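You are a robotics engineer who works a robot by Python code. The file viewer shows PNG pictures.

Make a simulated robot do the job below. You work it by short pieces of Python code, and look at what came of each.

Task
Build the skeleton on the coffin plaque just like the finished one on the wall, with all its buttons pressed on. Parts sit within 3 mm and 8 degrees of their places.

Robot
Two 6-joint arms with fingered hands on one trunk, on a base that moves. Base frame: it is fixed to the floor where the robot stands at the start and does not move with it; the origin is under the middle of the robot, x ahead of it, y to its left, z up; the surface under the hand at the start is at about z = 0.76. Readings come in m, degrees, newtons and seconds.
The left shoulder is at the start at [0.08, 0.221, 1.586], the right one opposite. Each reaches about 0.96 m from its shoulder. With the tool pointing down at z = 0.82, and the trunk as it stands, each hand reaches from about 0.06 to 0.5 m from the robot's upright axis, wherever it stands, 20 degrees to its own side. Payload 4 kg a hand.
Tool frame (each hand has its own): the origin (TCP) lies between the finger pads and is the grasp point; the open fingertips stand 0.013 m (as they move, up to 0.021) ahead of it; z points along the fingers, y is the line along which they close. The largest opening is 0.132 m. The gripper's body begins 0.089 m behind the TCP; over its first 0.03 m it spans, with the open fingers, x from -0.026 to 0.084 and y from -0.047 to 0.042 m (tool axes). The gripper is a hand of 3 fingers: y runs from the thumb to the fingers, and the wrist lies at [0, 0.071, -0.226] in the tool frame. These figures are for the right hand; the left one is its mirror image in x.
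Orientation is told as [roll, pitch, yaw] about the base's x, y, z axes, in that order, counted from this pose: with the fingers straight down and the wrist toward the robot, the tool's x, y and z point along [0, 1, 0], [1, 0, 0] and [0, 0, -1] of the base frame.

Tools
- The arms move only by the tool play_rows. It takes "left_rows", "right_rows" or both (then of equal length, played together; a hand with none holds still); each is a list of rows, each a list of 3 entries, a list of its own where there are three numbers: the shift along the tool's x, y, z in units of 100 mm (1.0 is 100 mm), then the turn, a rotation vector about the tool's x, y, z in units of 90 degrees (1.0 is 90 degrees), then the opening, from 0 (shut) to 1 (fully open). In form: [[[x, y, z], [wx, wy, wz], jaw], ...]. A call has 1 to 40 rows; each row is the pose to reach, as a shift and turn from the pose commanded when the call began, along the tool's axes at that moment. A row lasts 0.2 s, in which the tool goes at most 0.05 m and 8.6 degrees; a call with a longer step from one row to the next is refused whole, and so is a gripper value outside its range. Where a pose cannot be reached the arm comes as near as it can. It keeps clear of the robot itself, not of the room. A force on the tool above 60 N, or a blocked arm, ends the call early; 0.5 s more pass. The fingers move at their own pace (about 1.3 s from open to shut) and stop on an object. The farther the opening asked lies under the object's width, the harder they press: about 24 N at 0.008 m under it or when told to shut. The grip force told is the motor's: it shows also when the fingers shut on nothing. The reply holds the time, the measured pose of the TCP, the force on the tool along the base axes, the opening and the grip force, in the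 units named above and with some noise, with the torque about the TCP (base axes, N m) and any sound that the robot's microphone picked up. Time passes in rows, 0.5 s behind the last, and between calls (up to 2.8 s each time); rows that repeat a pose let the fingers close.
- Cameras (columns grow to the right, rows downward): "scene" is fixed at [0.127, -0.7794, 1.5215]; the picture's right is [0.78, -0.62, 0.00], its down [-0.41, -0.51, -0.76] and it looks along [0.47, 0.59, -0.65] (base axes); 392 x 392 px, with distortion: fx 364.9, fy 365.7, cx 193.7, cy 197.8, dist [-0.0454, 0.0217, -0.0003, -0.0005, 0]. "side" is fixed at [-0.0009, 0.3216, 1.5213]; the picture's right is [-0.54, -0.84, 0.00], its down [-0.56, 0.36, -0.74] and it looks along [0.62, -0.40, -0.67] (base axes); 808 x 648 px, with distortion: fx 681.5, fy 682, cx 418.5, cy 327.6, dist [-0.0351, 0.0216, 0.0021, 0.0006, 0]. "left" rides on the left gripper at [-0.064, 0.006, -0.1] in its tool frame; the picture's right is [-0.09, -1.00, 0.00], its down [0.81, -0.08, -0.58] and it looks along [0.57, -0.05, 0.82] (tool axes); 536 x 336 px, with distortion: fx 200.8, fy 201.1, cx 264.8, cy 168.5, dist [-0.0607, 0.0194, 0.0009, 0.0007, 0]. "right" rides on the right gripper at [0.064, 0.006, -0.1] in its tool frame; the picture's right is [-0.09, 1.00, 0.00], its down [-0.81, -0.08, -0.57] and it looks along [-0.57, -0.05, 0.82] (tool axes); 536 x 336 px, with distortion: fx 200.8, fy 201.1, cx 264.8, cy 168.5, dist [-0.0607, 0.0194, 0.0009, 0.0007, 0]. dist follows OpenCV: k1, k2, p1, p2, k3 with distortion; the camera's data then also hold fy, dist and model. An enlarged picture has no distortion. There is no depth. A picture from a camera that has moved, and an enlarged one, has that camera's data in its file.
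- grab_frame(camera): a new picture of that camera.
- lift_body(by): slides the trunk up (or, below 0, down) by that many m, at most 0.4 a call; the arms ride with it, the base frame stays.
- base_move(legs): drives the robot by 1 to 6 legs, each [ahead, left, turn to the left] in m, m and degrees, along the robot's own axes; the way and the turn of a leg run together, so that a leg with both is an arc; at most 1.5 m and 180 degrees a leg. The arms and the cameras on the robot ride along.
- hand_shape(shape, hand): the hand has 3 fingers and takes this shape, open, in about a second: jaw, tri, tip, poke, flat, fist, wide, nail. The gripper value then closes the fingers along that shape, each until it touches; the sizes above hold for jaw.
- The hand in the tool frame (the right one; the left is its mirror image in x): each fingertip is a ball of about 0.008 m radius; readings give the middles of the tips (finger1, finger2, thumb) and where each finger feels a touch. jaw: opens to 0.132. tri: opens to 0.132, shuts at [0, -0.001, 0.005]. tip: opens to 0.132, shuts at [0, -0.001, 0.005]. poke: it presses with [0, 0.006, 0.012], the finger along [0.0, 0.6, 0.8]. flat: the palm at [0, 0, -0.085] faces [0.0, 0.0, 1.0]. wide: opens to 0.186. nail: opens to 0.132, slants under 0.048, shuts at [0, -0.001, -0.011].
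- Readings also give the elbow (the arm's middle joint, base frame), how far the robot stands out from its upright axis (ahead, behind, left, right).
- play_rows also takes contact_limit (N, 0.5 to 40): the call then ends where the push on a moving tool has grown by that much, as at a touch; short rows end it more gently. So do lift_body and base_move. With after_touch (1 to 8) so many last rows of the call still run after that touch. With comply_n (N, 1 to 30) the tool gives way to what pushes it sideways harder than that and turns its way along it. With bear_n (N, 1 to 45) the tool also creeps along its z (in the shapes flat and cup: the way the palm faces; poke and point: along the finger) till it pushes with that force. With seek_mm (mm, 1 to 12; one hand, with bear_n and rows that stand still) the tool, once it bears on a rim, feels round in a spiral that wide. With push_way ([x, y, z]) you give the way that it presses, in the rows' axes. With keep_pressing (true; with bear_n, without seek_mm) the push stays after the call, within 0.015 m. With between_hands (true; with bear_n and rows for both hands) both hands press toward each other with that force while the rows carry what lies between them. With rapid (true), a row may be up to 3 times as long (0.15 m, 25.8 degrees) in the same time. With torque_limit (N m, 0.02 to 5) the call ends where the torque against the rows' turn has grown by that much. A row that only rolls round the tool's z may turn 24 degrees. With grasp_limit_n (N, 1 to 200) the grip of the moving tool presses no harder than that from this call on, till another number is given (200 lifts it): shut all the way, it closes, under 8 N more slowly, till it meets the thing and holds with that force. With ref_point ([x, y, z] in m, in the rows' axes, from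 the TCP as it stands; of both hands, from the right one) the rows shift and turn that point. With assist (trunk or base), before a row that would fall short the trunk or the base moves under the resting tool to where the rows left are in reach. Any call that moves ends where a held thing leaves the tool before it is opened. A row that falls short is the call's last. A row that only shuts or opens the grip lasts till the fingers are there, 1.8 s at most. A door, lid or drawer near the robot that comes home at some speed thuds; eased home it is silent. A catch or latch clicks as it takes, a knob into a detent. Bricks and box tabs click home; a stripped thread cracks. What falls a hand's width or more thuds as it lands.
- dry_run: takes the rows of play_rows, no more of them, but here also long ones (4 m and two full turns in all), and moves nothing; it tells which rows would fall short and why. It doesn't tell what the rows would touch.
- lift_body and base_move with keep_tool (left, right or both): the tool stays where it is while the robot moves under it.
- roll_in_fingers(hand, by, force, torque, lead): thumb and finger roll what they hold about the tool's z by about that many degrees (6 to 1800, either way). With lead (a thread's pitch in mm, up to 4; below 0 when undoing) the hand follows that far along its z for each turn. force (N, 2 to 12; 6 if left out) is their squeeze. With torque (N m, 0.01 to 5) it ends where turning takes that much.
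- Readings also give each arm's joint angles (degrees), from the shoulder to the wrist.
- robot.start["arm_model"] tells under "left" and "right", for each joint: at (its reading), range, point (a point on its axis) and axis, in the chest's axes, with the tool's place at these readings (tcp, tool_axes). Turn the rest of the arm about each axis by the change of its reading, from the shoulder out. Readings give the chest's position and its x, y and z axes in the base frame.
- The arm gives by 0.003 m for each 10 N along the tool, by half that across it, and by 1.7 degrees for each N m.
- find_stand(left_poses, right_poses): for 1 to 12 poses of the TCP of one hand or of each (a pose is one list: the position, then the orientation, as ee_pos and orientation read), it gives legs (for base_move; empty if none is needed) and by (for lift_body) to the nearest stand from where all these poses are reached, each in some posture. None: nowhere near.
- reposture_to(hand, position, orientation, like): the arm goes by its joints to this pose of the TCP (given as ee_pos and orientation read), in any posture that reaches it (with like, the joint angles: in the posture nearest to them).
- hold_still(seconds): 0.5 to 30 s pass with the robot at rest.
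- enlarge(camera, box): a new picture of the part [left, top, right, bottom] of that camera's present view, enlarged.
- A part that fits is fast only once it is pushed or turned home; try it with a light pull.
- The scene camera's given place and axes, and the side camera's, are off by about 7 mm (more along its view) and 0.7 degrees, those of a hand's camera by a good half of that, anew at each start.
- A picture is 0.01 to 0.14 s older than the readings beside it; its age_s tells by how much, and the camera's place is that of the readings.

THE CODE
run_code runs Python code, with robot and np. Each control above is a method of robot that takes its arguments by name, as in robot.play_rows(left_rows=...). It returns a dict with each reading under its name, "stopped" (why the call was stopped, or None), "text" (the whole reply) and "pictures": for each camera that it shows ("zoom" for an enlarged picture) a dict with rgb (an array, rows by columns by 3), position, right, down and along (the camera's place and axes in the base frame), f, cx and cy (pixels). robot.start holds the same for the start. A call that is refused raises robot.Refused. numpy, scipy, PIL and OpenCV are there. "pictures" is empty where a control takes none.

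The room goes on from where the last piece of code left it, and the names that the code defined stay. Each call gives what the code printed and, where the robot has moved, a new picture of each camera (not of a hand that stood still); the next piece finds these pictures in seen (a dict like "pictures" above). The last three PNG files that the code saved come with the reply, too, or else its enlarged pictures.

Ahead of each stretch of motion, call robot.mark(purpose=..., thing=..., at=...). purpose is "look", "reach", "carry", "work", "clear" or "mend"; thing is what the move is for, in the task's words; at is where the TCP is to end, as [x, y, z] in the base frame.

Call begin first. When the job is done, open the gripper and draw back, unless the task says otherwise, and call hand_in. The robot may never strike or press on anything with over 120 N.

Request:
begin()

```text
The code runs in /workdir/runs/start0.
t: 0.0
left_ee_pos: [0.6002, 0.2201, 0.9649]
left_orientation: [0.0, 0.1, 0.0]
left_contact_force: [0.5, -0.2, -0.4]
left_ft_torque: [0.03, 0.01, -0.03]
left_opening: 0.132
left_grasp_force: 0.2
left_shape: jaw
left_fingertips: [[-0.0124, 0.0742, 0.005], [0.012, 0.0746, 0.0055], [-0.0001, -0.0749, 0.0041]]
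left_joint angles: [0.0, 39.3, 0.0, 35.4, 0.0, -114.6, 0.0]
left_elbow: [0.3491, 0.2219, 1.3183]
right_ee_pos: [0.5723, -0.3674, 0.966]
right_orientation: [-0.1, 0.1, 0.0]
right_contact_force: [0.5, -0.4, 0.1]
right_ft_torque: [-0.03, -0.02, 0.01]
right_opening: 0.1319
right_grasp_force: 0.2
right_shape: jaw
right_fingertips: [[0.0119, 0.0741, 0.0049], [-0.0117, 0.0739, 0.005], [0.0004, -0.0748, 0.0036]]
right_joint angles: [14.6, 36.4, 0.0, 40.8, -10.3, -115.8, -15.9]
right_elbow: [0.324, -0.2881, 1.3047]
trunk travel left (down, up): [-0.838, 0.002]
robot x, y, heading: [0.0007, 0.0018, -0.0]
stands out: [0.726, 0.29, 0.292, 0.415]
chest position: [0.006, -0.0005, 1.5862]
chest axes: [[1.0, 0.0, -0.0035], [0.0, 1.0, 0.0004], [0.0035, -0.0004, 1.0]]
at 0 s; pictures: scene, right, left, side
```

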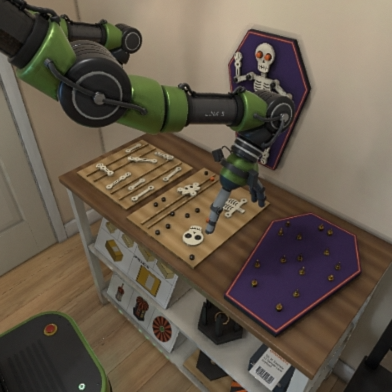

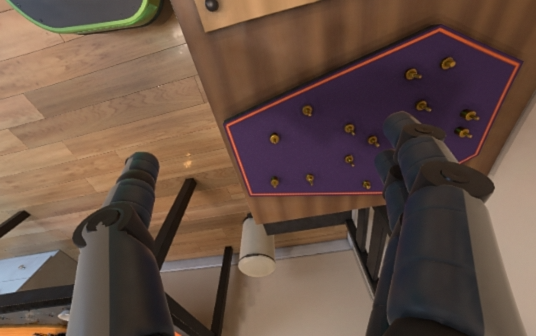

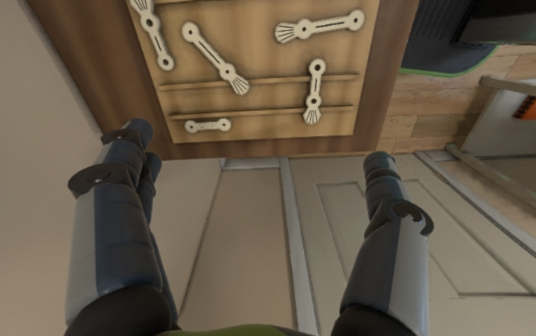

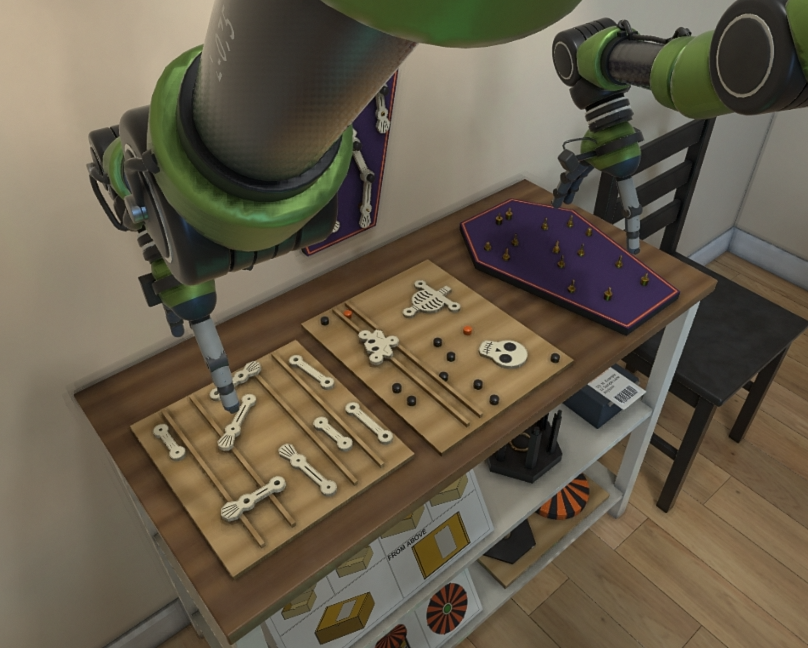

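```python
import pickle
print(robot.start.keys())
print({k:(v if k!='pictures' else None) for k,v in robot.start.items() if k not in('text',)})
for c,p in robot.start['pictures'].items():
    print(c,{k:v for k,v in p.items() if k!='rgb'})
a=robot.enlarge(camera='scene',box=[215,15,325,175])
b=robot.enlarge(camera='side',box=[440,180,700,350])
c=robot.enlarge(camera='side',box=[290,250,580,460])
```

```text
dict_keys(['stopped', 'text', 't', 'left_ee_pos', 'left_orientation', 'left_contact_force', 'left_ft_torque', 'left_opening', 'left_grasp_force', 'left_shape', 'left_fingertips', 'left_joint angles', 'left_elbow', 'right_ee_pos', 'right_orientation', 'right_contact_force', 'right_ft_torque', 'right_opening', 'right_grasp_force', 'right_shape', 'right_fingertips', 'right_joint angles', 'right_elbow', 'trunk travel left (down, up)', 'robot x, y, heading', 'stands out', 'chest position', 'chest axes', 'pictures', 'arm_model'])
{'stopped': None, 't': 0.0, 'left_ee_pos': [0.6002, 0.2201, 0.9649], 'left_orientation': [0.0, 0.1, 0.0], 'left_contact_force': [0.5, -0.2, -0.4], 'left_ft_torque': [0.03, 0.01, -0.03], 'left_opening': 0.132, 'left_grasp_force': 0.2, 'left_shape': 'jaw', 'left_fingertips': [[-0.0124, 0.0742, 0.005], [0.012, 0.0746, 0.0055], [-0.0001, -0.0749, 0.0041]], 'left_joint angles': [0.0, 39.3, 0.0, 35.4, 0.0, -114.6, 0.0], 'left_elbow': [0.3491, 0.2219, 1.3183], 'right_ee_pos': [0.5723, -0.3674, 0.966], 'right_orientation': [-0.1, 0.1, 0.0], 'right_contact_force': [0.5, -0.4, 0.1], 'right_ft_torque': [-0.03, -0.02, 0.01], 'right_opening': 0.1319, 'right_grasp_force': 0.2, 'right_shape': 'jaw', 'right_fingertips': [[0.0119, 0.0741, 0.0049], [-0.0117, 0.0739, 0.005], [0.0004, -0.0748, 0.0036]], 'right_joint angles': [14.6, 36.4, 0.0, 40.8, -10.3, -115.8, -15.9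], 'right_elbow': [0.324, -0.2881, 1.3047], 'trunk travel left (down, up)': [-0.838, 0.002], 'robot x, y, heading': [0.0007, 0.0018, -0.0], 'stands out': [0.726, 0.29, 0.292, 0.415], 'chest position': [0.006, -0.0005, 1.5862], 'chest axes': [[1.0, 0.0, -0.0035], [0.0, 1.0, 0.0004], [0.0035, -0.0004, 1.0]], 'pictures': None, 'arm_model': {'left': {'at': [0.0, 39.34, 0.0, 35.41, -0.01, -114.62, -0.01], 'range': [[-107.0, 107.0], [-66.0, 124.0], [0.0, 0.0], [2.0, 147.0], [-164.0, 164.0], [-115.0, 115.0], [-172.0, 172.0]], 'point': [[0.0741, 0.2215, 0.1039], [0.0744, 0.2215, 0.0003], [0.1461, 0.2214, -0.0864], [0.3424, 0.2214, -0.2647], [0.4383, 0.2213, -0.3298], [0.6629, 0.2213, -0.3901], [0.6182, 0.2213, -0.444]], 'axis': [[-0.0035, 0.0004, 1.0], [0.0, -1.0, 0.0004], [0.0, 0.0, 0.0], [0.0, -1.0, 0.0004], [-0.9657, 0.0001, 0.2596], [0.0, -1.0, 0.0003], [0.6383, 0.0002, 0.7698]], 'slides': [False, False, False, False, False, False, False], 'tcp': [0.5935, 0.2212, -0.6161], 'tool_axes': [[0.0001, 1.0, -0.0004], [1.0, -0.0001, 0.0058], [0.0058, -0.0004, -1.0]]}, 'right': {'at': [14.61, 36.43, 0.0, 40.83, -10.34, -115.83, -15.85], 'range': [[-107.0, 107.0], [-66.0, 124.0], [0.0, 0.0], [2.0, 147.0], [-164.0, 164.0], [-115.0, 115.0], [-172.0, 172.0]], 'point': [[0.0741, -0.2201, 0.1041], [0.0744, -0.2202, 0.0005], [0.1394, -0.2371, -0.0898], [0.3204, -0.2841, -0.2778], [0.4159, -0.309, -0.3386], [0.6355, -0.3662, -0.3891], [0.5909, -0.3662, -0.443]], 'axis': [[0.0035, -0.0004, -1.0], [-0.2522, -0.9677, -0.0005], [0.0, 0.0, 0.0], [-0.2522, -0.9677, -0.0005], [0.9446, -0.246, -0.2171], [-0.2104, -0.9619, 0.1748], [-0.6383, -0.0003, -0.7698]], 'slides': [False, False, False, False, False, False, False], 'tcp': [0.5662, -0.3663, -0.6151], 'tool_axes': [[0.0001, 1.0, -0.0005], [1.0, -0.0001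, 0.0059], [0.0059, -0.0005, -1.0]]}}}
scene {'position': array([ 0.127 , -0.7794,  1.5215]), 'right': array([ 0.7819, -0.6234,  0.    ]), 'down': array([-0.4061, -0.5092, -0.7588]), 'along': array([ 0.4731,  0.5933, -0.6513]), 'f': 364.9, 'cx': 193.7, 'cy': 197.8, 'fy': 365.7, 'dist': array([-0.0454,  0.0217, -0.0003, -0.0005,  0.    ]), 'model': 'radial', 'age_s': 0.041}
right {'position': array([ 0.5771, -0.3012,  1.0664]), 'right': array([ 0.9958, -0.0916, -0.001 ]), 'down': array([-0.0744, -0.8152,  0.5744]), 'along': array([-0.0534, -0.5719, -0.8185]), 'f': 200.8, 'cx': 264.8, 'cy': 168.5, 'fy': 201.1, 'dist': array([-0.0607,  0.0194,  0.0009,  0.0007,  0.    ]), 'model': 'radial', 'age_s': 0.034}
left {'position': array([0.6062, 0.1581, 1.0653]), 'right': array([-9.957e-01, -9.310e-02,  8.000e-04]), 'down': array([-0.0757,  0.8144,  0.5754]), 'along': array([-0.0542,  0.5728, -0.8179]), 'f': 200.8, 'cx': 264.8, 'cy': 168.5, 'fy': 201.1, 'dist': array([-0.0607,  0.0194,  0.0009,  0.0007,  0.    ]), 'model': 'radial', 'age_s': 0.052}
side {'position': array([-9.0000e-04,  3.2160e-01,  1.5213e+00]), 'right': array([-0.5417, -0.8406,  0.    ]), 'down': array([-0.5628,  0.3627, -0.7428]), 'along': array([ 0.6243, -0.4024, -0.6695]), 'f': 681.5, 'cx': 418.5, 'cy': 327.6, 'fy': 682.0, 'dist': array([-0.0351,  0.0216,  0.0021,  0.0006,  0.    ]), 'model': 'radial', 'age_s': 0.024}
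at 0 s; pictures: 002_zoom.png, 003_zoom.png, 004_zoom.png
```

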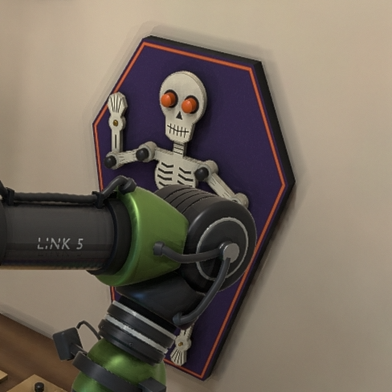

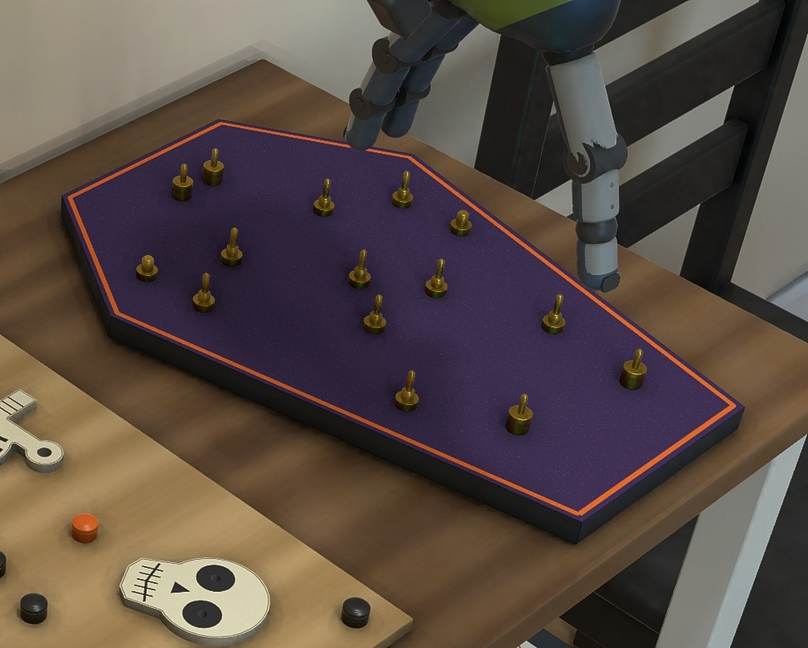

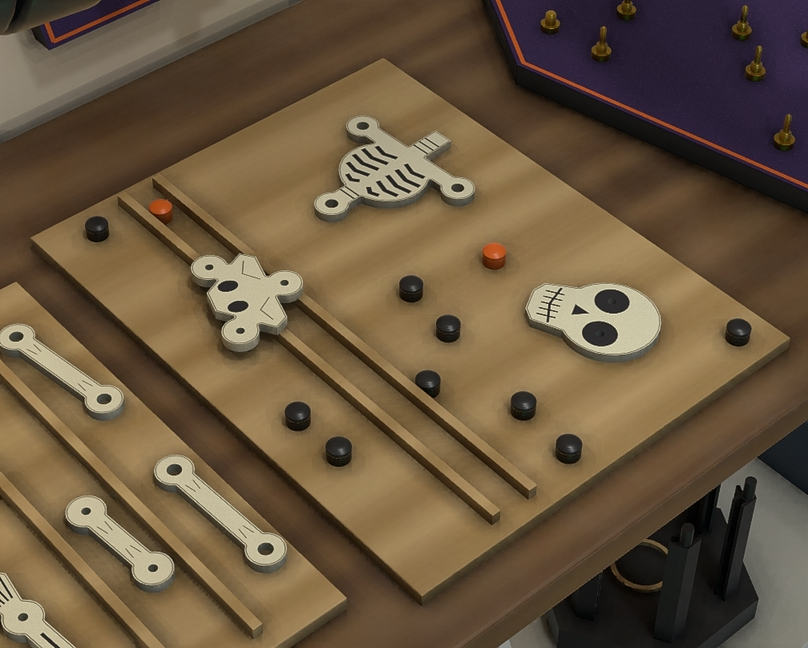

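```python
a=robot.enlarge(camera='side',box=[130,340,420,580])
b=robot.enlarge(camera='side',box=[290,60,430,270])
c=robot.enlarge(camera='scene',box=[225,20,315,110])
```

```text
at 0 s; pictures: 005_zoom.png, 006_zoom.png, 007_zoom.png
```

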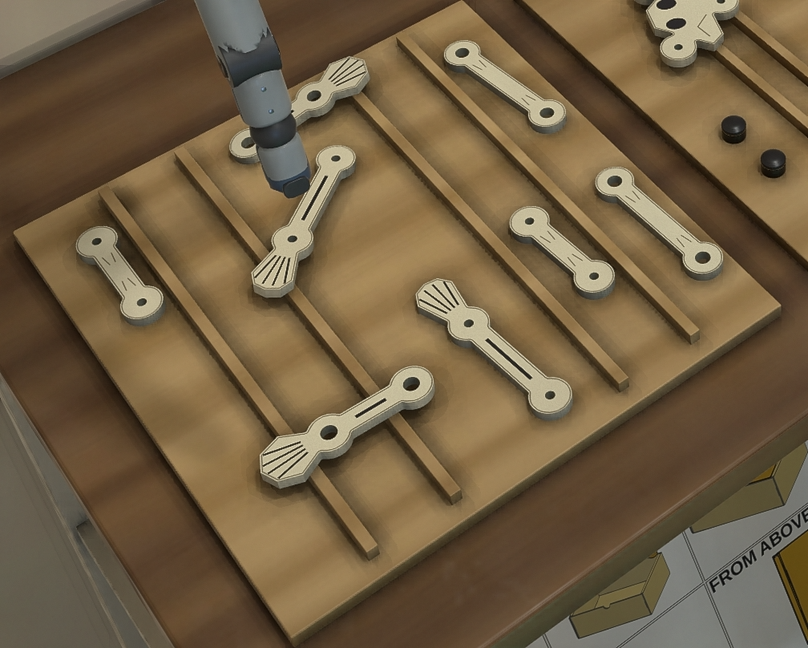

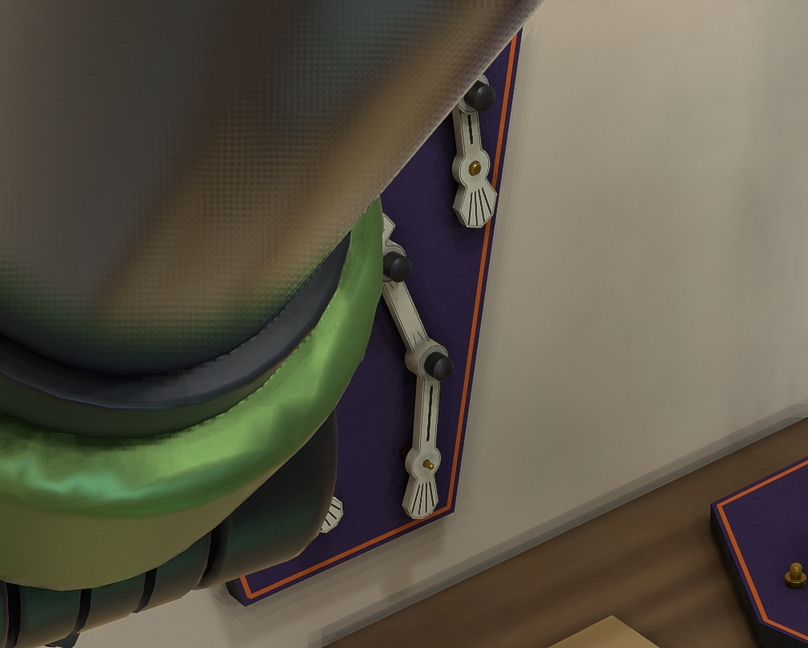

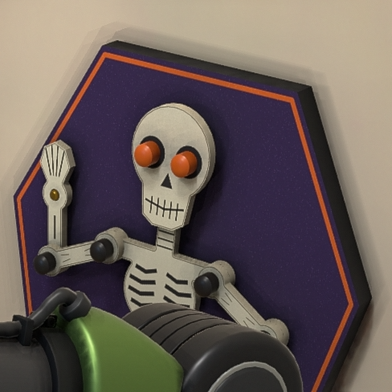

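```python
a=robot.enlarge(camera='side',box=[470,190,600,294])
b=robot.enlarge(camera='side',box=[540,230,670,334])
c=robot.enlarge(camera='side',box=[390,310,520,414])
print({k:v for k,v in a['pictures']['zoom'].items() if k!='rgb'}, a['pictures']['zoom']['rgb'].shape)
print(a['text'])
import os; print(os.listdir('.'))
```

```text
{'position': array([-9.0000e-04,  3.2160e-01,  1.5213e+00]), 'right': array([-0.5417, -0.8406,  0.    ]), 'down': array([-0.5628,  0.3627, -0.7428]), 'along': array([ 0.6243, -0.4024, -0.6695]), 'f': 4215.1, 'cx': -319.0, 'cy': 855.0, 'age_s': 0.024} (648, 808, 3)
6.19 times; it has an f, cx and cy of its own
['now.json', '.link', '.new', '.mark', '.shown', 'printed.txt', 'pics']
at 0 s; pictures: 008_zoom.png, 009_zoom.png, 010_zoom.png
```

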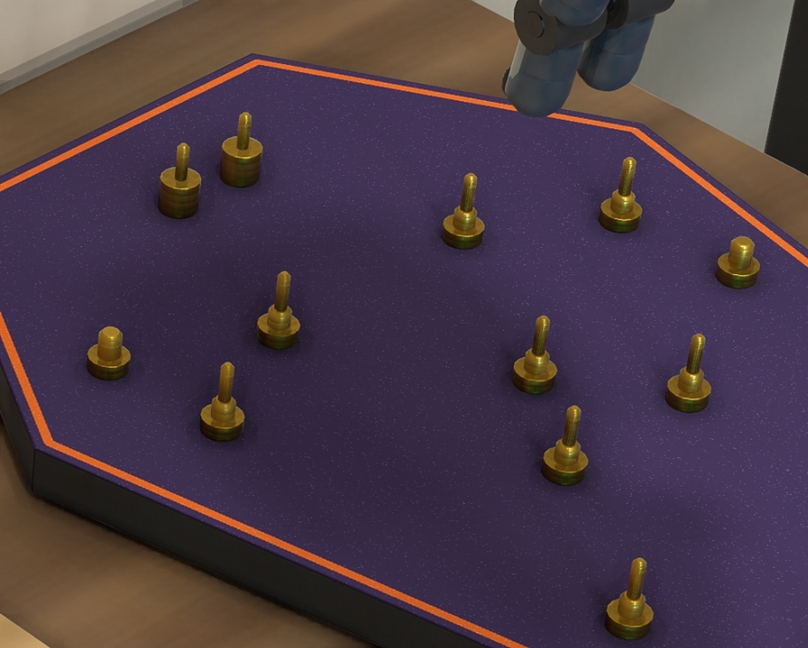

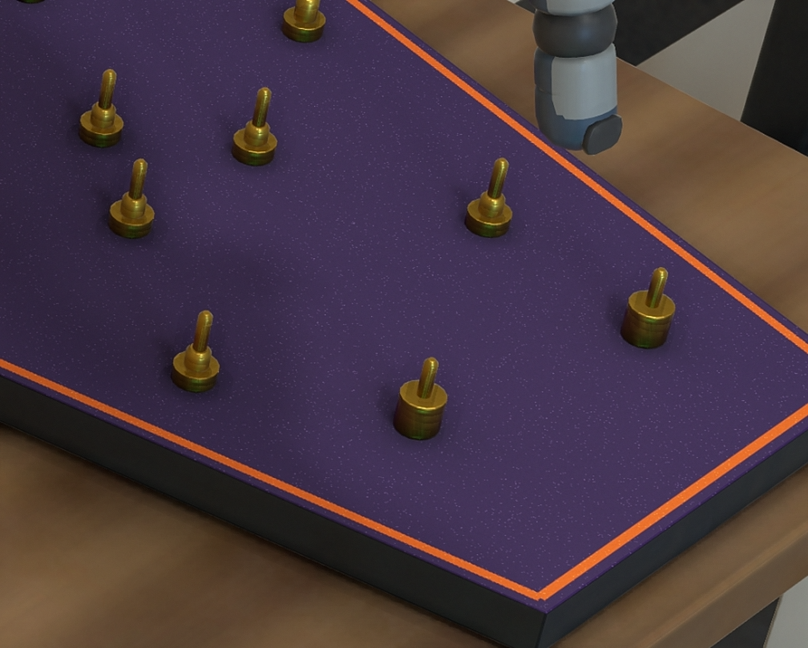

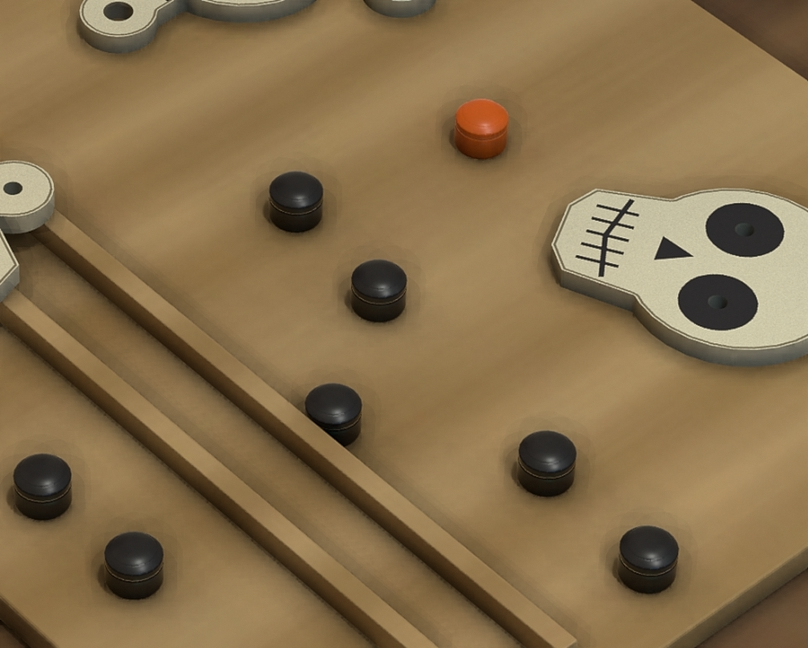

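```python
import cv2
from PIL import Image
Z={}
def zoom(name,cam,box):
    r=robot.enlarge(camera=cam,box=[int(v) for v in box]); p=dict(r['pictures']['zoom']); p['cam']=cam; Z[name]=p; return p
Z['side_p1']=dict(a['pictures']['zoom'],cam='side');Z['side_p2']=dict(b['pictures']['zoom'],cam='side');Z['side_b']=dict(c['pictures']['zoom'],cam='side')
def save(name,rgb,s=1):
    im=Image.fromarray(np.asarray(rgb).astype(np.uint8))
    if s!=1: im=im.resize((int(im.width*s),int(im.height*s)),Image.BICUBIC)
    im.save(name+'.png')
p=zoom('scene_p','scene',[240,210,350,320]); save('a',p['rgb'],2)
p=zoom('r_p1','right',[330,40,500,150]); save('b',p['rgb'],2)
p=zoom('r_p2','right',[240,95,400,200]); save('c',p['rgb'],2)
for k in Z: print(k,Z[k]['f'],Z[k]['cx'],Z[k]['cy'],Z[k]['rgb'].shape,Z[k]['position'],Z[k]['along'])
```

```text
side_p1 4215.1 -319.0 855.0 (648, 808, 3) [-9.0000e-04  3.2160e-01  1.5213e+00] [ 0.6243 -0.4024 -0.6695]
side_p2 4198.6 -749.3 606.7 (648, 808, 3) [-9.0000e-04  3.2160e-01  1.5213e+00] [ 0.6243 -0.4024 -0.6695]
side_b 4231.7 177.1 110.5 (648, 808, 3) [-9.0000e-04  3.2160e-01  1.5213e+00] [ 0.6243 -0.4024 -0.6695]
scene_p 1277.9 -162.5 -41.7 (392, 392, 3) [ 0.127  -0.7794  1.5215] [ 0.4731  0.5933 -0.6513]
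r_p1 574.5 -178.4 384.9 (332, 536, 3) [ 0.5771 -0.3012  1.0664] [-0.0534 -0.5719 -0.8185]
r_p2 617.4 92.3 233.0 (332, 536, 3) [ 0.5771 -0.3012  1.0664] [-0.0534 -0.5719 -0.8185]
at 0 s; pictures: a.png, b.png, c.png
```

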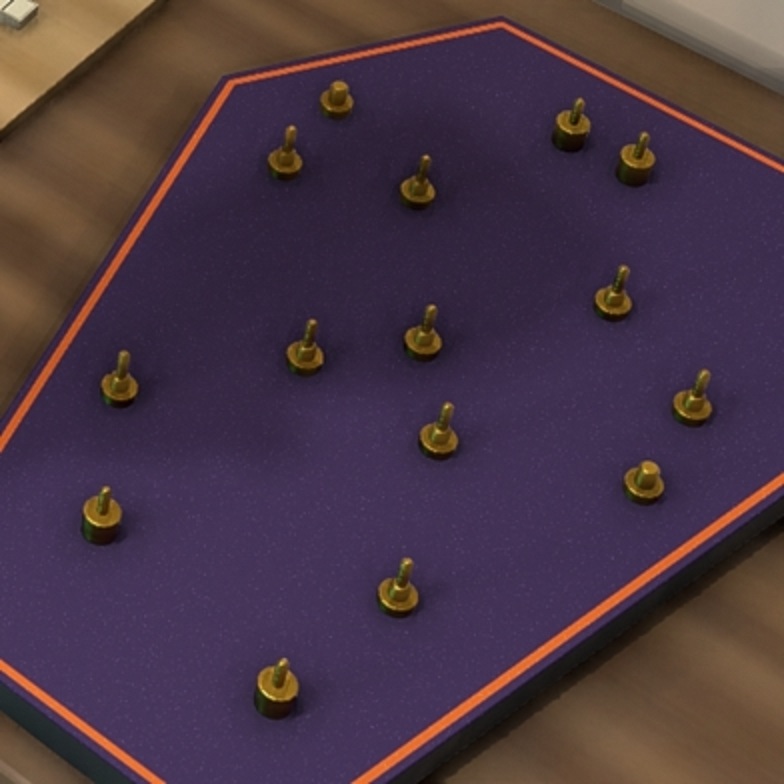

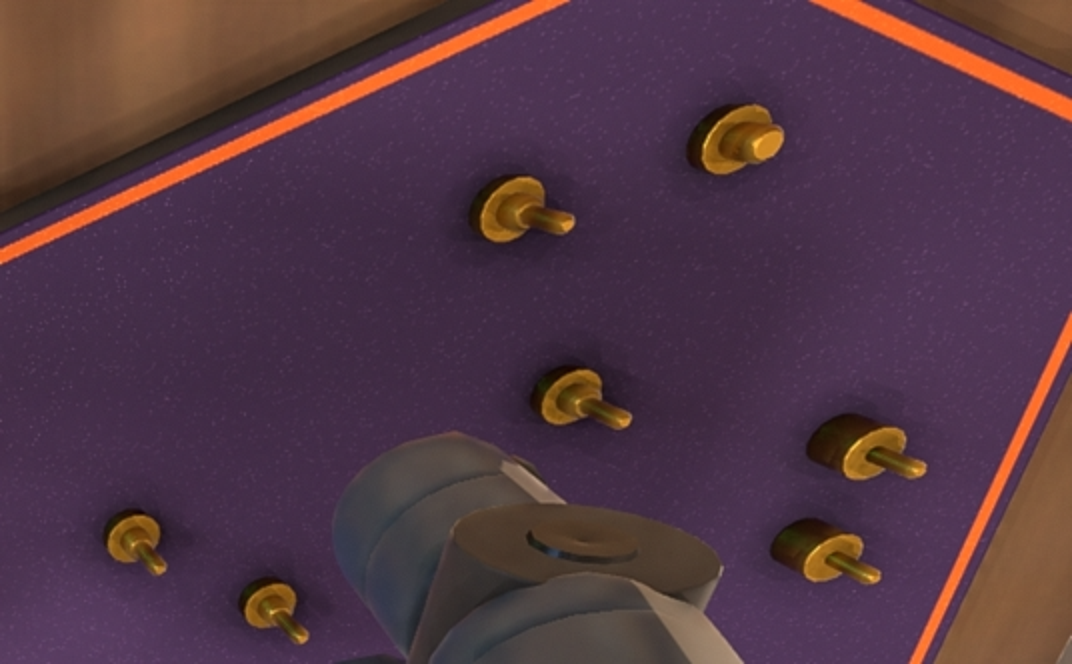

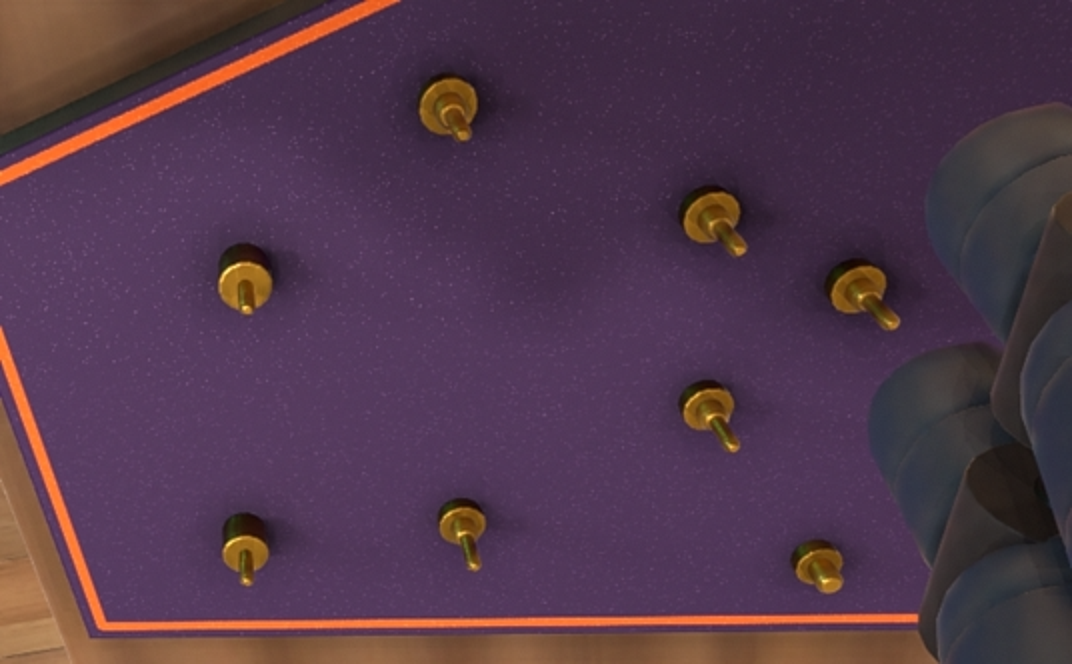

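```python
from scipy.spatial.transform import Rotation as Rot
from scipy.optimize import least_squares
np.set_printoptions(precision=4,suppress=True,linewidth=160)
def camR(p):
    M=np.array([p['right'],p['down'],p['along']],float).T
    u,s,vt=np.linalg.svd(M); return u@vt
def ray(p,uv):
    if 'dist' in p:
        K=np.array([[p['f'],0,p['cx']],[0,p['fy'],p['cy']],[0,0,1]])
        x,y=cv2.undistortPoints(np.array([[uv]],float),K,np.array(p['dist'],float))[0,0]
    else: x,y=(uv[0]-p['cx'])/p['f'],(uv[1]-p['cy'])/p['f']
    d=camR(p)@np.array([x,y,1.]); return np.array(p['position'],float),d/np.linalg.norm(d)
def proj(p,P):
    P=np.atleast_2d(P); q=(P-np.array(p['position']))@camR(p)
    x,y=q[:,0]/q[:,2],q[:,1]/q[:,2]
    if 'dist' in p:
        k1,k2,p1,p2,k3=p['dist']; r2=x*x+y*y; g=1+k1*r2+k2*r2*r2
        x,y=x*g+2*p1*x*y+p2*(r2+2*x*x),y*g+p1*(r2+2*y*y)+2*p2*x*y
    return np.c_[p['f']*x+p['cx'],p.get('fy',p['f'])*y+p['cy']]
def onz(p,uv,z):
    o,d=ray(p,uv); return o+d*(z-o[2])/d[2]
def tri(obs):
    A=np.zeros((3,3));b=np.zeros(3);rs=[ray(p,uv) for p,uv in obs]
    for o,d in rs:
        M=np.eye(3)-np.outer(d,d);A+=M;b+=M@o
    P=np.linalg.solve(A,b); return P,[np.linalg.norm(np.cross(P-o,d)) for o,d in rs]
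h=lambda u,v:((u+.5)/2-.5,(v+.5)/2-.5)
O={'eyeL':[('side_p1',(180,178)),('scene_p',h(573,122)),('r_p1',h(874,453))],
'eyeR':[('side_p1',(242,146)),('scene_p',h(638,156)),('r_p1',h(833,557))],
'wrL':[('side_p1',(108,356)),('scene_p',h(337,100)),('r_p1',h(736,140))],
'elL':[('side_p1',(222,415)),('scene_p',h(285,160)),('r_p1',h(513,209))],
'shL':[('side_p1',(279,324)),('scene_p',h(418,189)),('r_p1',h(572,397))],
'shR':[('side_p1',(464,225)),('scene_p',h(614,299))],
'elR':[('side_p1',(621,209)),('scene_p',h(693,404))],
'wrR':[('side_p1',(738,263)),('scene_p',h(645,482)),('r_p2',h(819,567))],
'sp':[('side_p1',(535,369)),('scene_p',h(423,340)),('r_p2',h(859,289))],
'hipL':[('side_p1',(565,459)),('scene_p',h(305,354)),('r_p2',h(712,217))],
'hipR':[('side_p1',(689,387)),('scene_p',h(439,438)),('r_p2',h(708,408))],
'knL':[('side_p1',(630,613)),('scene_p',h(120,386)),('r_p2',h(448,106))],
'knR':[('side_p2',(489,212)),('scene_p',h(399,594)),('r_p2',h(462,524))],
'anL':[('side_p2',(422,395)),('scene_p',h(103,511)),('r_p2',h(245,286))],
'anR':[('side_p2',(651,304)),('scene_p',h(278,684)),('r_p2',h(246,553))]}
PEG0={}
for k,o in O.items():
    P,e=tri([(Z[n],uv) for n,uv in o]); PEG0[k]=P; print(k,P,np.array(e)*1000)
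for a_,b_ in [('eyeL','eyeR'),('wrL','elL'),('wrR','elR'),('shL','elL'),('shR','elR'),('shL','shR'),('shL','sp'),('shR','sp'),('sp','hipL'),('sp','hipR'),('hipL','hipR'),('hipL','knL'),('hipR','knR'),('knL','anL'),('knR','anR')]:
    print(a_,b_,round(np.linalg.norm((PEG0[a_]-PEG0[b_])[:2])*1000,1))
```

```text
eyeL [ 0.8745 -0.4312  0.781 ] [0.7195 2.8122 3.019 ]
eyeR [ 0.8784 -0.4596  0.7812] [0.5228 2.5515 2.7531]
wrL [ 0.8156 -0.358   0.7736] [1.7222 2.8524 3.0386]
elL [ 0.7718 -0.3679  0.7737] [2.0138 2.5023 2.3747]
shL [ 0.8005 -0.4128  0.7741] [1.1215 2.0322 1.9086]
shR [ 0.8112 -0.4975  0.7743] [0.5583 0.5583]
elR [ 0.7917 -0.5462  0.7739] [0.4574 0.4574]
wrR [ 0.7473 -0.5568  0.7755] [2.0271 0.7757 1.9748]
sp [ 0.7394 -0.4646  0.7738] [1.1411 1.3012 0.3127]
hipL [ 0.6989 -0.4411  0.774 ] [1.8531 1.0806 0.8681]
hipR [ 0.7063 -0.4979  0.7743] [1.7945 0.772  1.1868]
knL [ 0.633  -0.4074  0.774 ] [2.7526 1.6682 2.6493]
knR [ 0.6407 -0.5317  0.7753] [2.8941 0.8724 2.6624]
anL [ 0.5824 -0.4459  0.7817] [3.5301 2.0416 3.4954]
anR [ 0.577  -0.531   0.7827] [3.7626 1.6703 3.4531]
eyeL eyeR 28.7
wrL elL 44.9
wrR elR 45.7
shL elL 53.3
shR elR 52.4
shL shR 85.4
shL sp 80.1
shR sp 79.0
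sp hipL 46.8
sp hipR 46.9
hipL hipR 57.3
hipL knL 74.1
hipR knR 73.9
knL anL 63.5
knR anR 63.7
at 0 s; pictures: none, as the robot has not moved
```

```python
S=robot.start['pictures']
for n,uv in [('tbl front-left',(229,643)),('tbl front-right',(716,283)),('tbl back-right',(524,180)),('tbl back-left',(74,393))]:
    print(n,onz(S['side'],uv,0.755))
print('corner FL',tri([(S['side'],(229,643)),(S['scene'],(59,178))]))
print('skull',tri([(S['side'],(506,352)),(S['scene'],(193,234))]))
p=zoom('scene_t2','scene',[120,160,240,280]); save('a',p['rgb'],2)
p=zoom('scene_t1','scene',[75,115,195,235]); save('b',p['rgb'],2)
p=zoom('left_t1','left',[120,0,380,160]); save('c',p['rgb'],2)
```

```text
tbl front-left [0.3875 0.3229 0.755 ]
tbl front-right [ 0.5226 -0.6609  0.755 ]
tbl back-right [ 0.9982 -0.6008  0.755 ]
tbl back-left [0.8745 0.3847 0.755 ]
corner FL (array([0.3946, 0.3226, 0.7344]), [np.float64(0.002988680440560152), np.float64(0.002988680440560085)])
skull (array([ 0.5751, -0.2154,  0.7693]), [np.float64(0.0012770169119644542), np.float64(0.0012770169119648246)])
at 0 s; pictures: a.png, b.png, c.png
```

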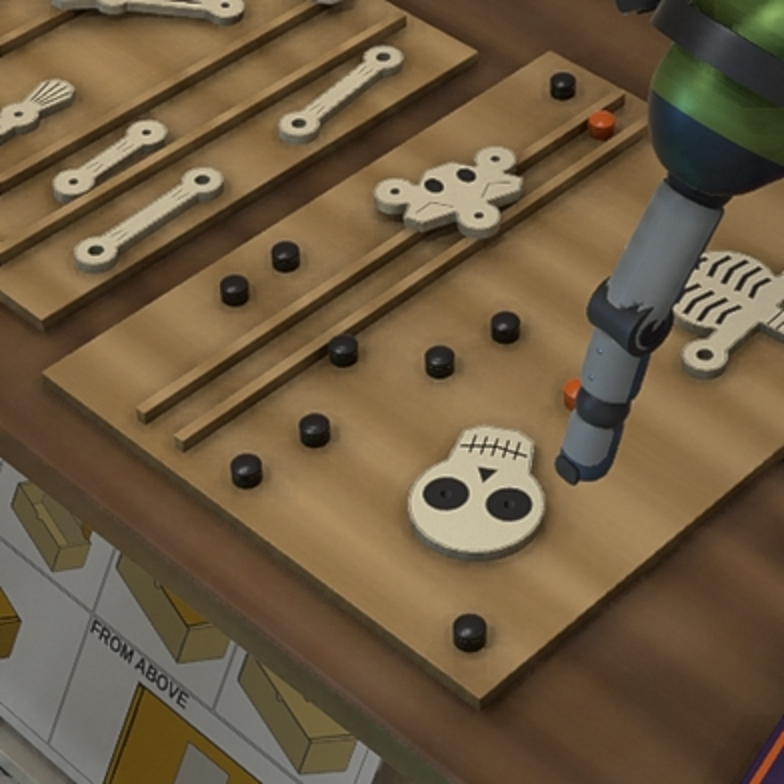

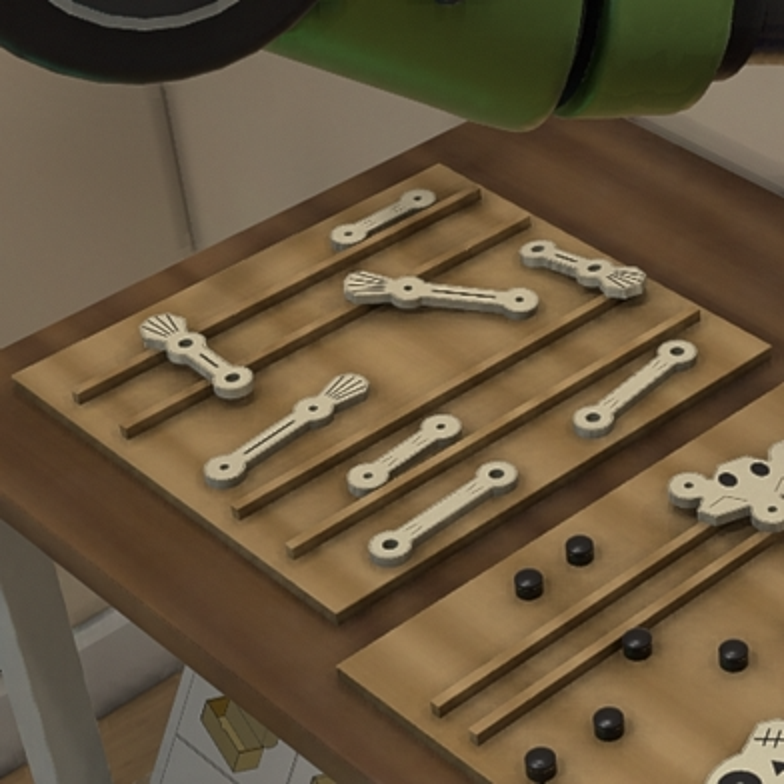

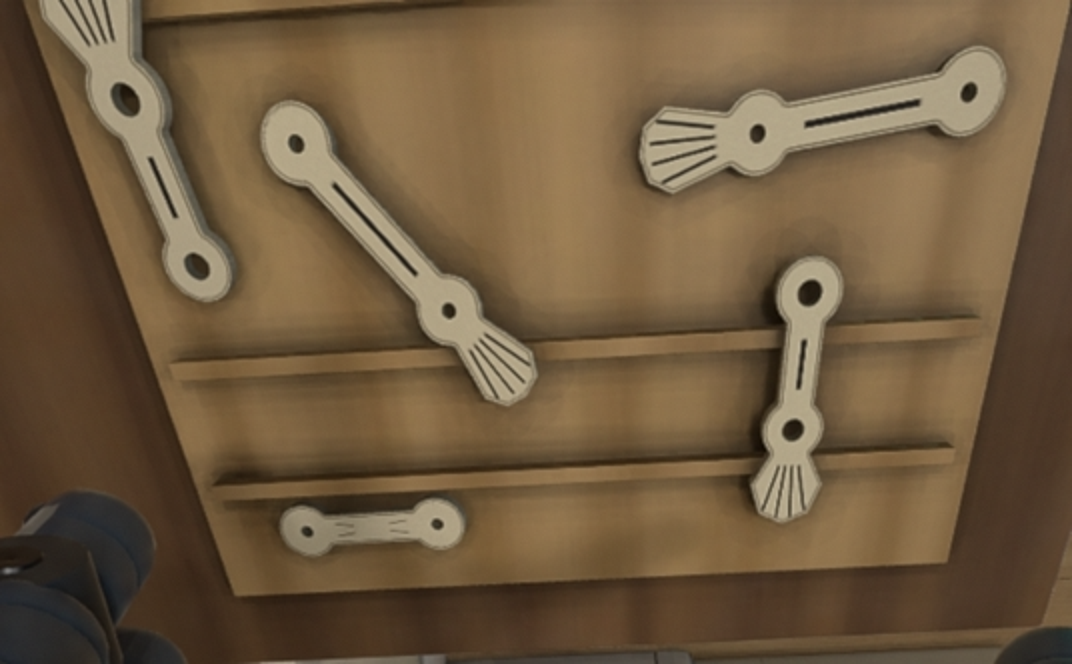

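```python
p=zoom('scene_base','scene',[0,230,200,392]); save('a',p['rgb'],2)
p=zoom('left_base','left',[380,0,536,130]); save('b',p['rgb'],1.5)
p=zoom('right_base','right',[0,0,200,100]); save('c',p['rgb'],1.5)
r=robot.grab_frame(camera='right'); print(r.keys()); print(r['text']); print({k:v for k,v in r['pictures']['right'].items() if k!='rgb'})
```

```text
dict_keys(['stopped', 'text', 'taken', 'pictures'])
taken
{'position': array([ 0.5771, -0.3012,  1.0664]), 'right': array([ 0.9958, -0.0916, -0.001 ]), 'down': array([-0.0744, -0.8152,  0.5744]), 'along': array([-0.0534, -0.5719, -0.8185]), 'f': 200.8, 'cx': 264.8, 'cy': 168.5, 'fy': 201.1, 'dist': array([-0.0607,  0.0194,  0.0009,  0.0007,  0.    ]), 'model': 'radial', 'age_s': 0.034}
at 0 s; pictures: a.png, b.png, c.png
```

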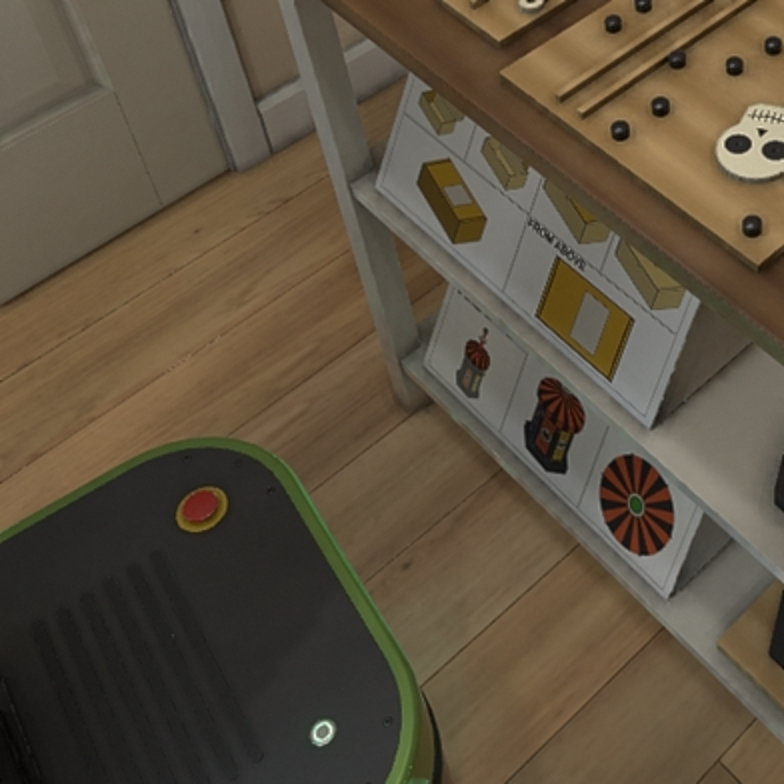

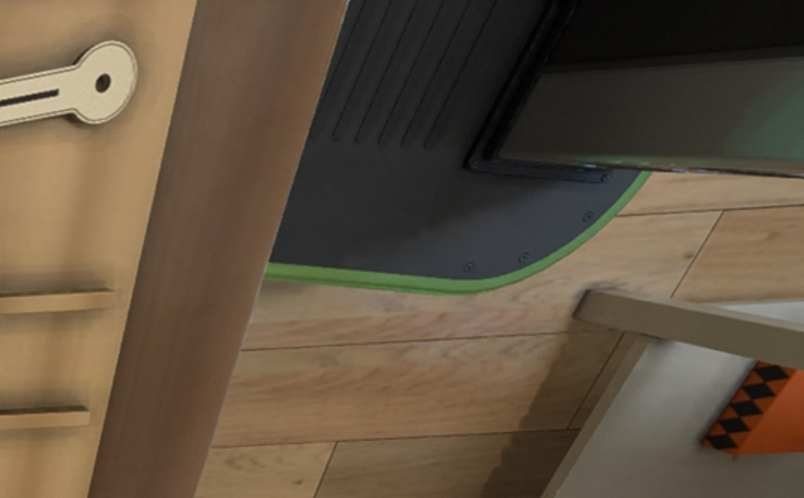

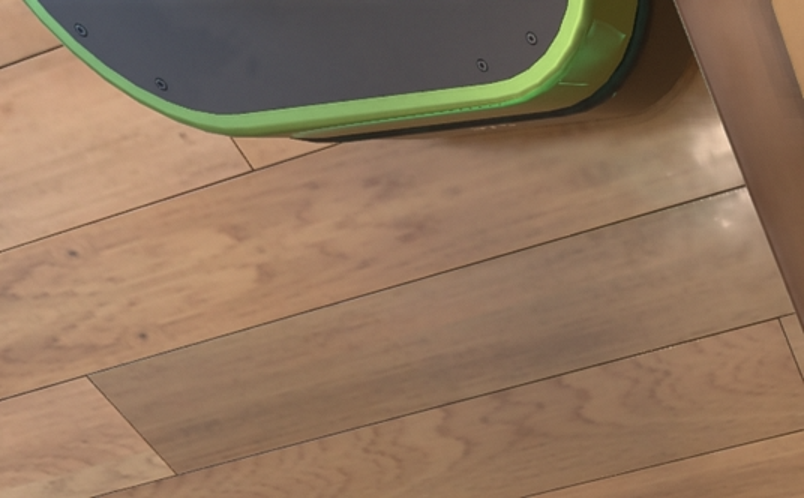

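```python
g=lambda u,v,s:((u+.5)/s-.5,(v+.5)/s-.5)
print(tri([(Z['scene_base'],g(389,721,2)),(Z['right_base'],g(531,38,1.5))]))
for z in (0.25,0.3,0.35):
    print(z,[onz(Z['scene_base'],g(u,v,2),z)[:2] for u,v in [(0,535),(150,445),(215,437),(280,462),(350,565),(410,675),(417,740)]])
print('leg foot',onz(Z['scene_base'],g(408,412,2),0.0))
p=zoom('s_rib','side',[380,262,490,340]); save('a',p['rgb'])
p=zoom('s_pel','side',[310,300,440,404]); save('b',p['rgb'])
p=zoom('s_sk','side',[450,310,580,414]); save('c',p['rgb'])
```

```text
(array([ 0.192 , -0.2043,  0.3198]), [np.float64(0.003441765979286167), np.float64(0.0034417659792860076)])
0.25 [array([-0.015 ,  0.2146]), array([0.1333, 0.2204]), array([0.1885, 0.1881]), array([0.2284, 0.1201]), array([ 0.2347, -0.0231]), array([ 0.2304, -0.1505]), array([ 0.209 , -0.2037])]
0.3 [array([-0.0094,  0.1755]), array([0.1331, 0.181 ]), array([0.1861, 0.15  ]), array([0.2244, 0.0847]), array([ 0.2305, -0.0528]), array([ 0.2264, -0.1752]), array([ 0.2057, -0.2264])]
0.35 [array([-0.0038,  0.1364]), array([0.1328, 0.1417]), array([0.1837, 0.112 ]), array([0.2204, 0.0494]), array([ 0.2262, -0.0826]), array([ 0.2223, -0.1999]), array([ 0.2025, -0.249 ])]
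leg foot [0.4012 0.2629 0.    ]
at 0 s; pictures: a.png, b.png, c.png
```

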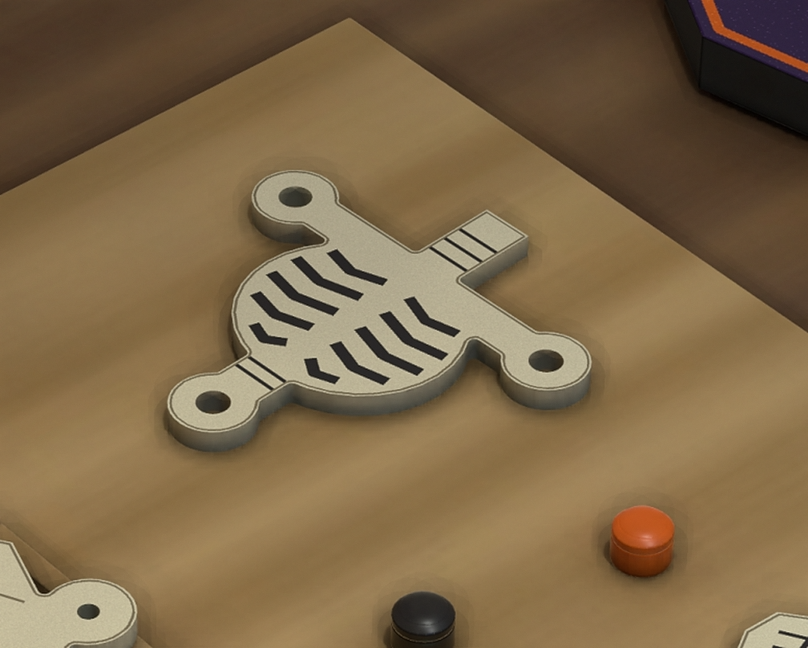

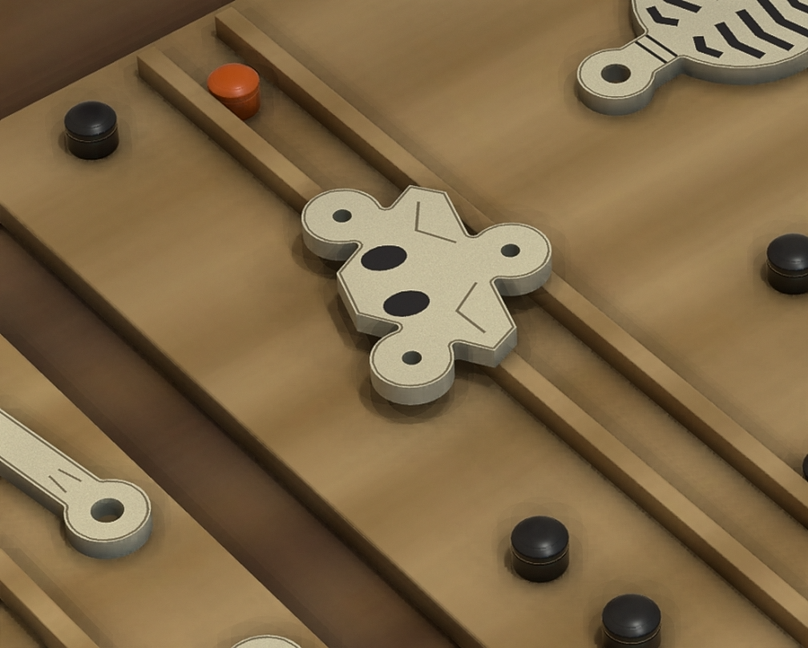

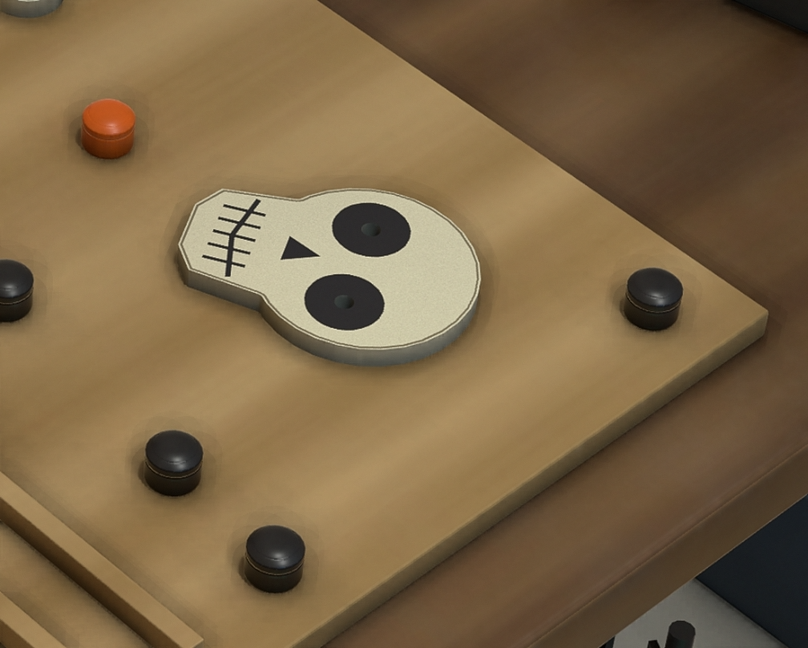

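```python
p=zoom('s_t1','side',[270,345,400,449]); save('a',p['rgb'])
p=zoom('s_t2','side',[145,352,275,466]); save('b',p['rgb'])
p=zoom('s_t3','side',[212,430,345,534]); save('c',p['rgb'])
```

```text
at 0 s; pictures: a.png, b.png, c.png
```

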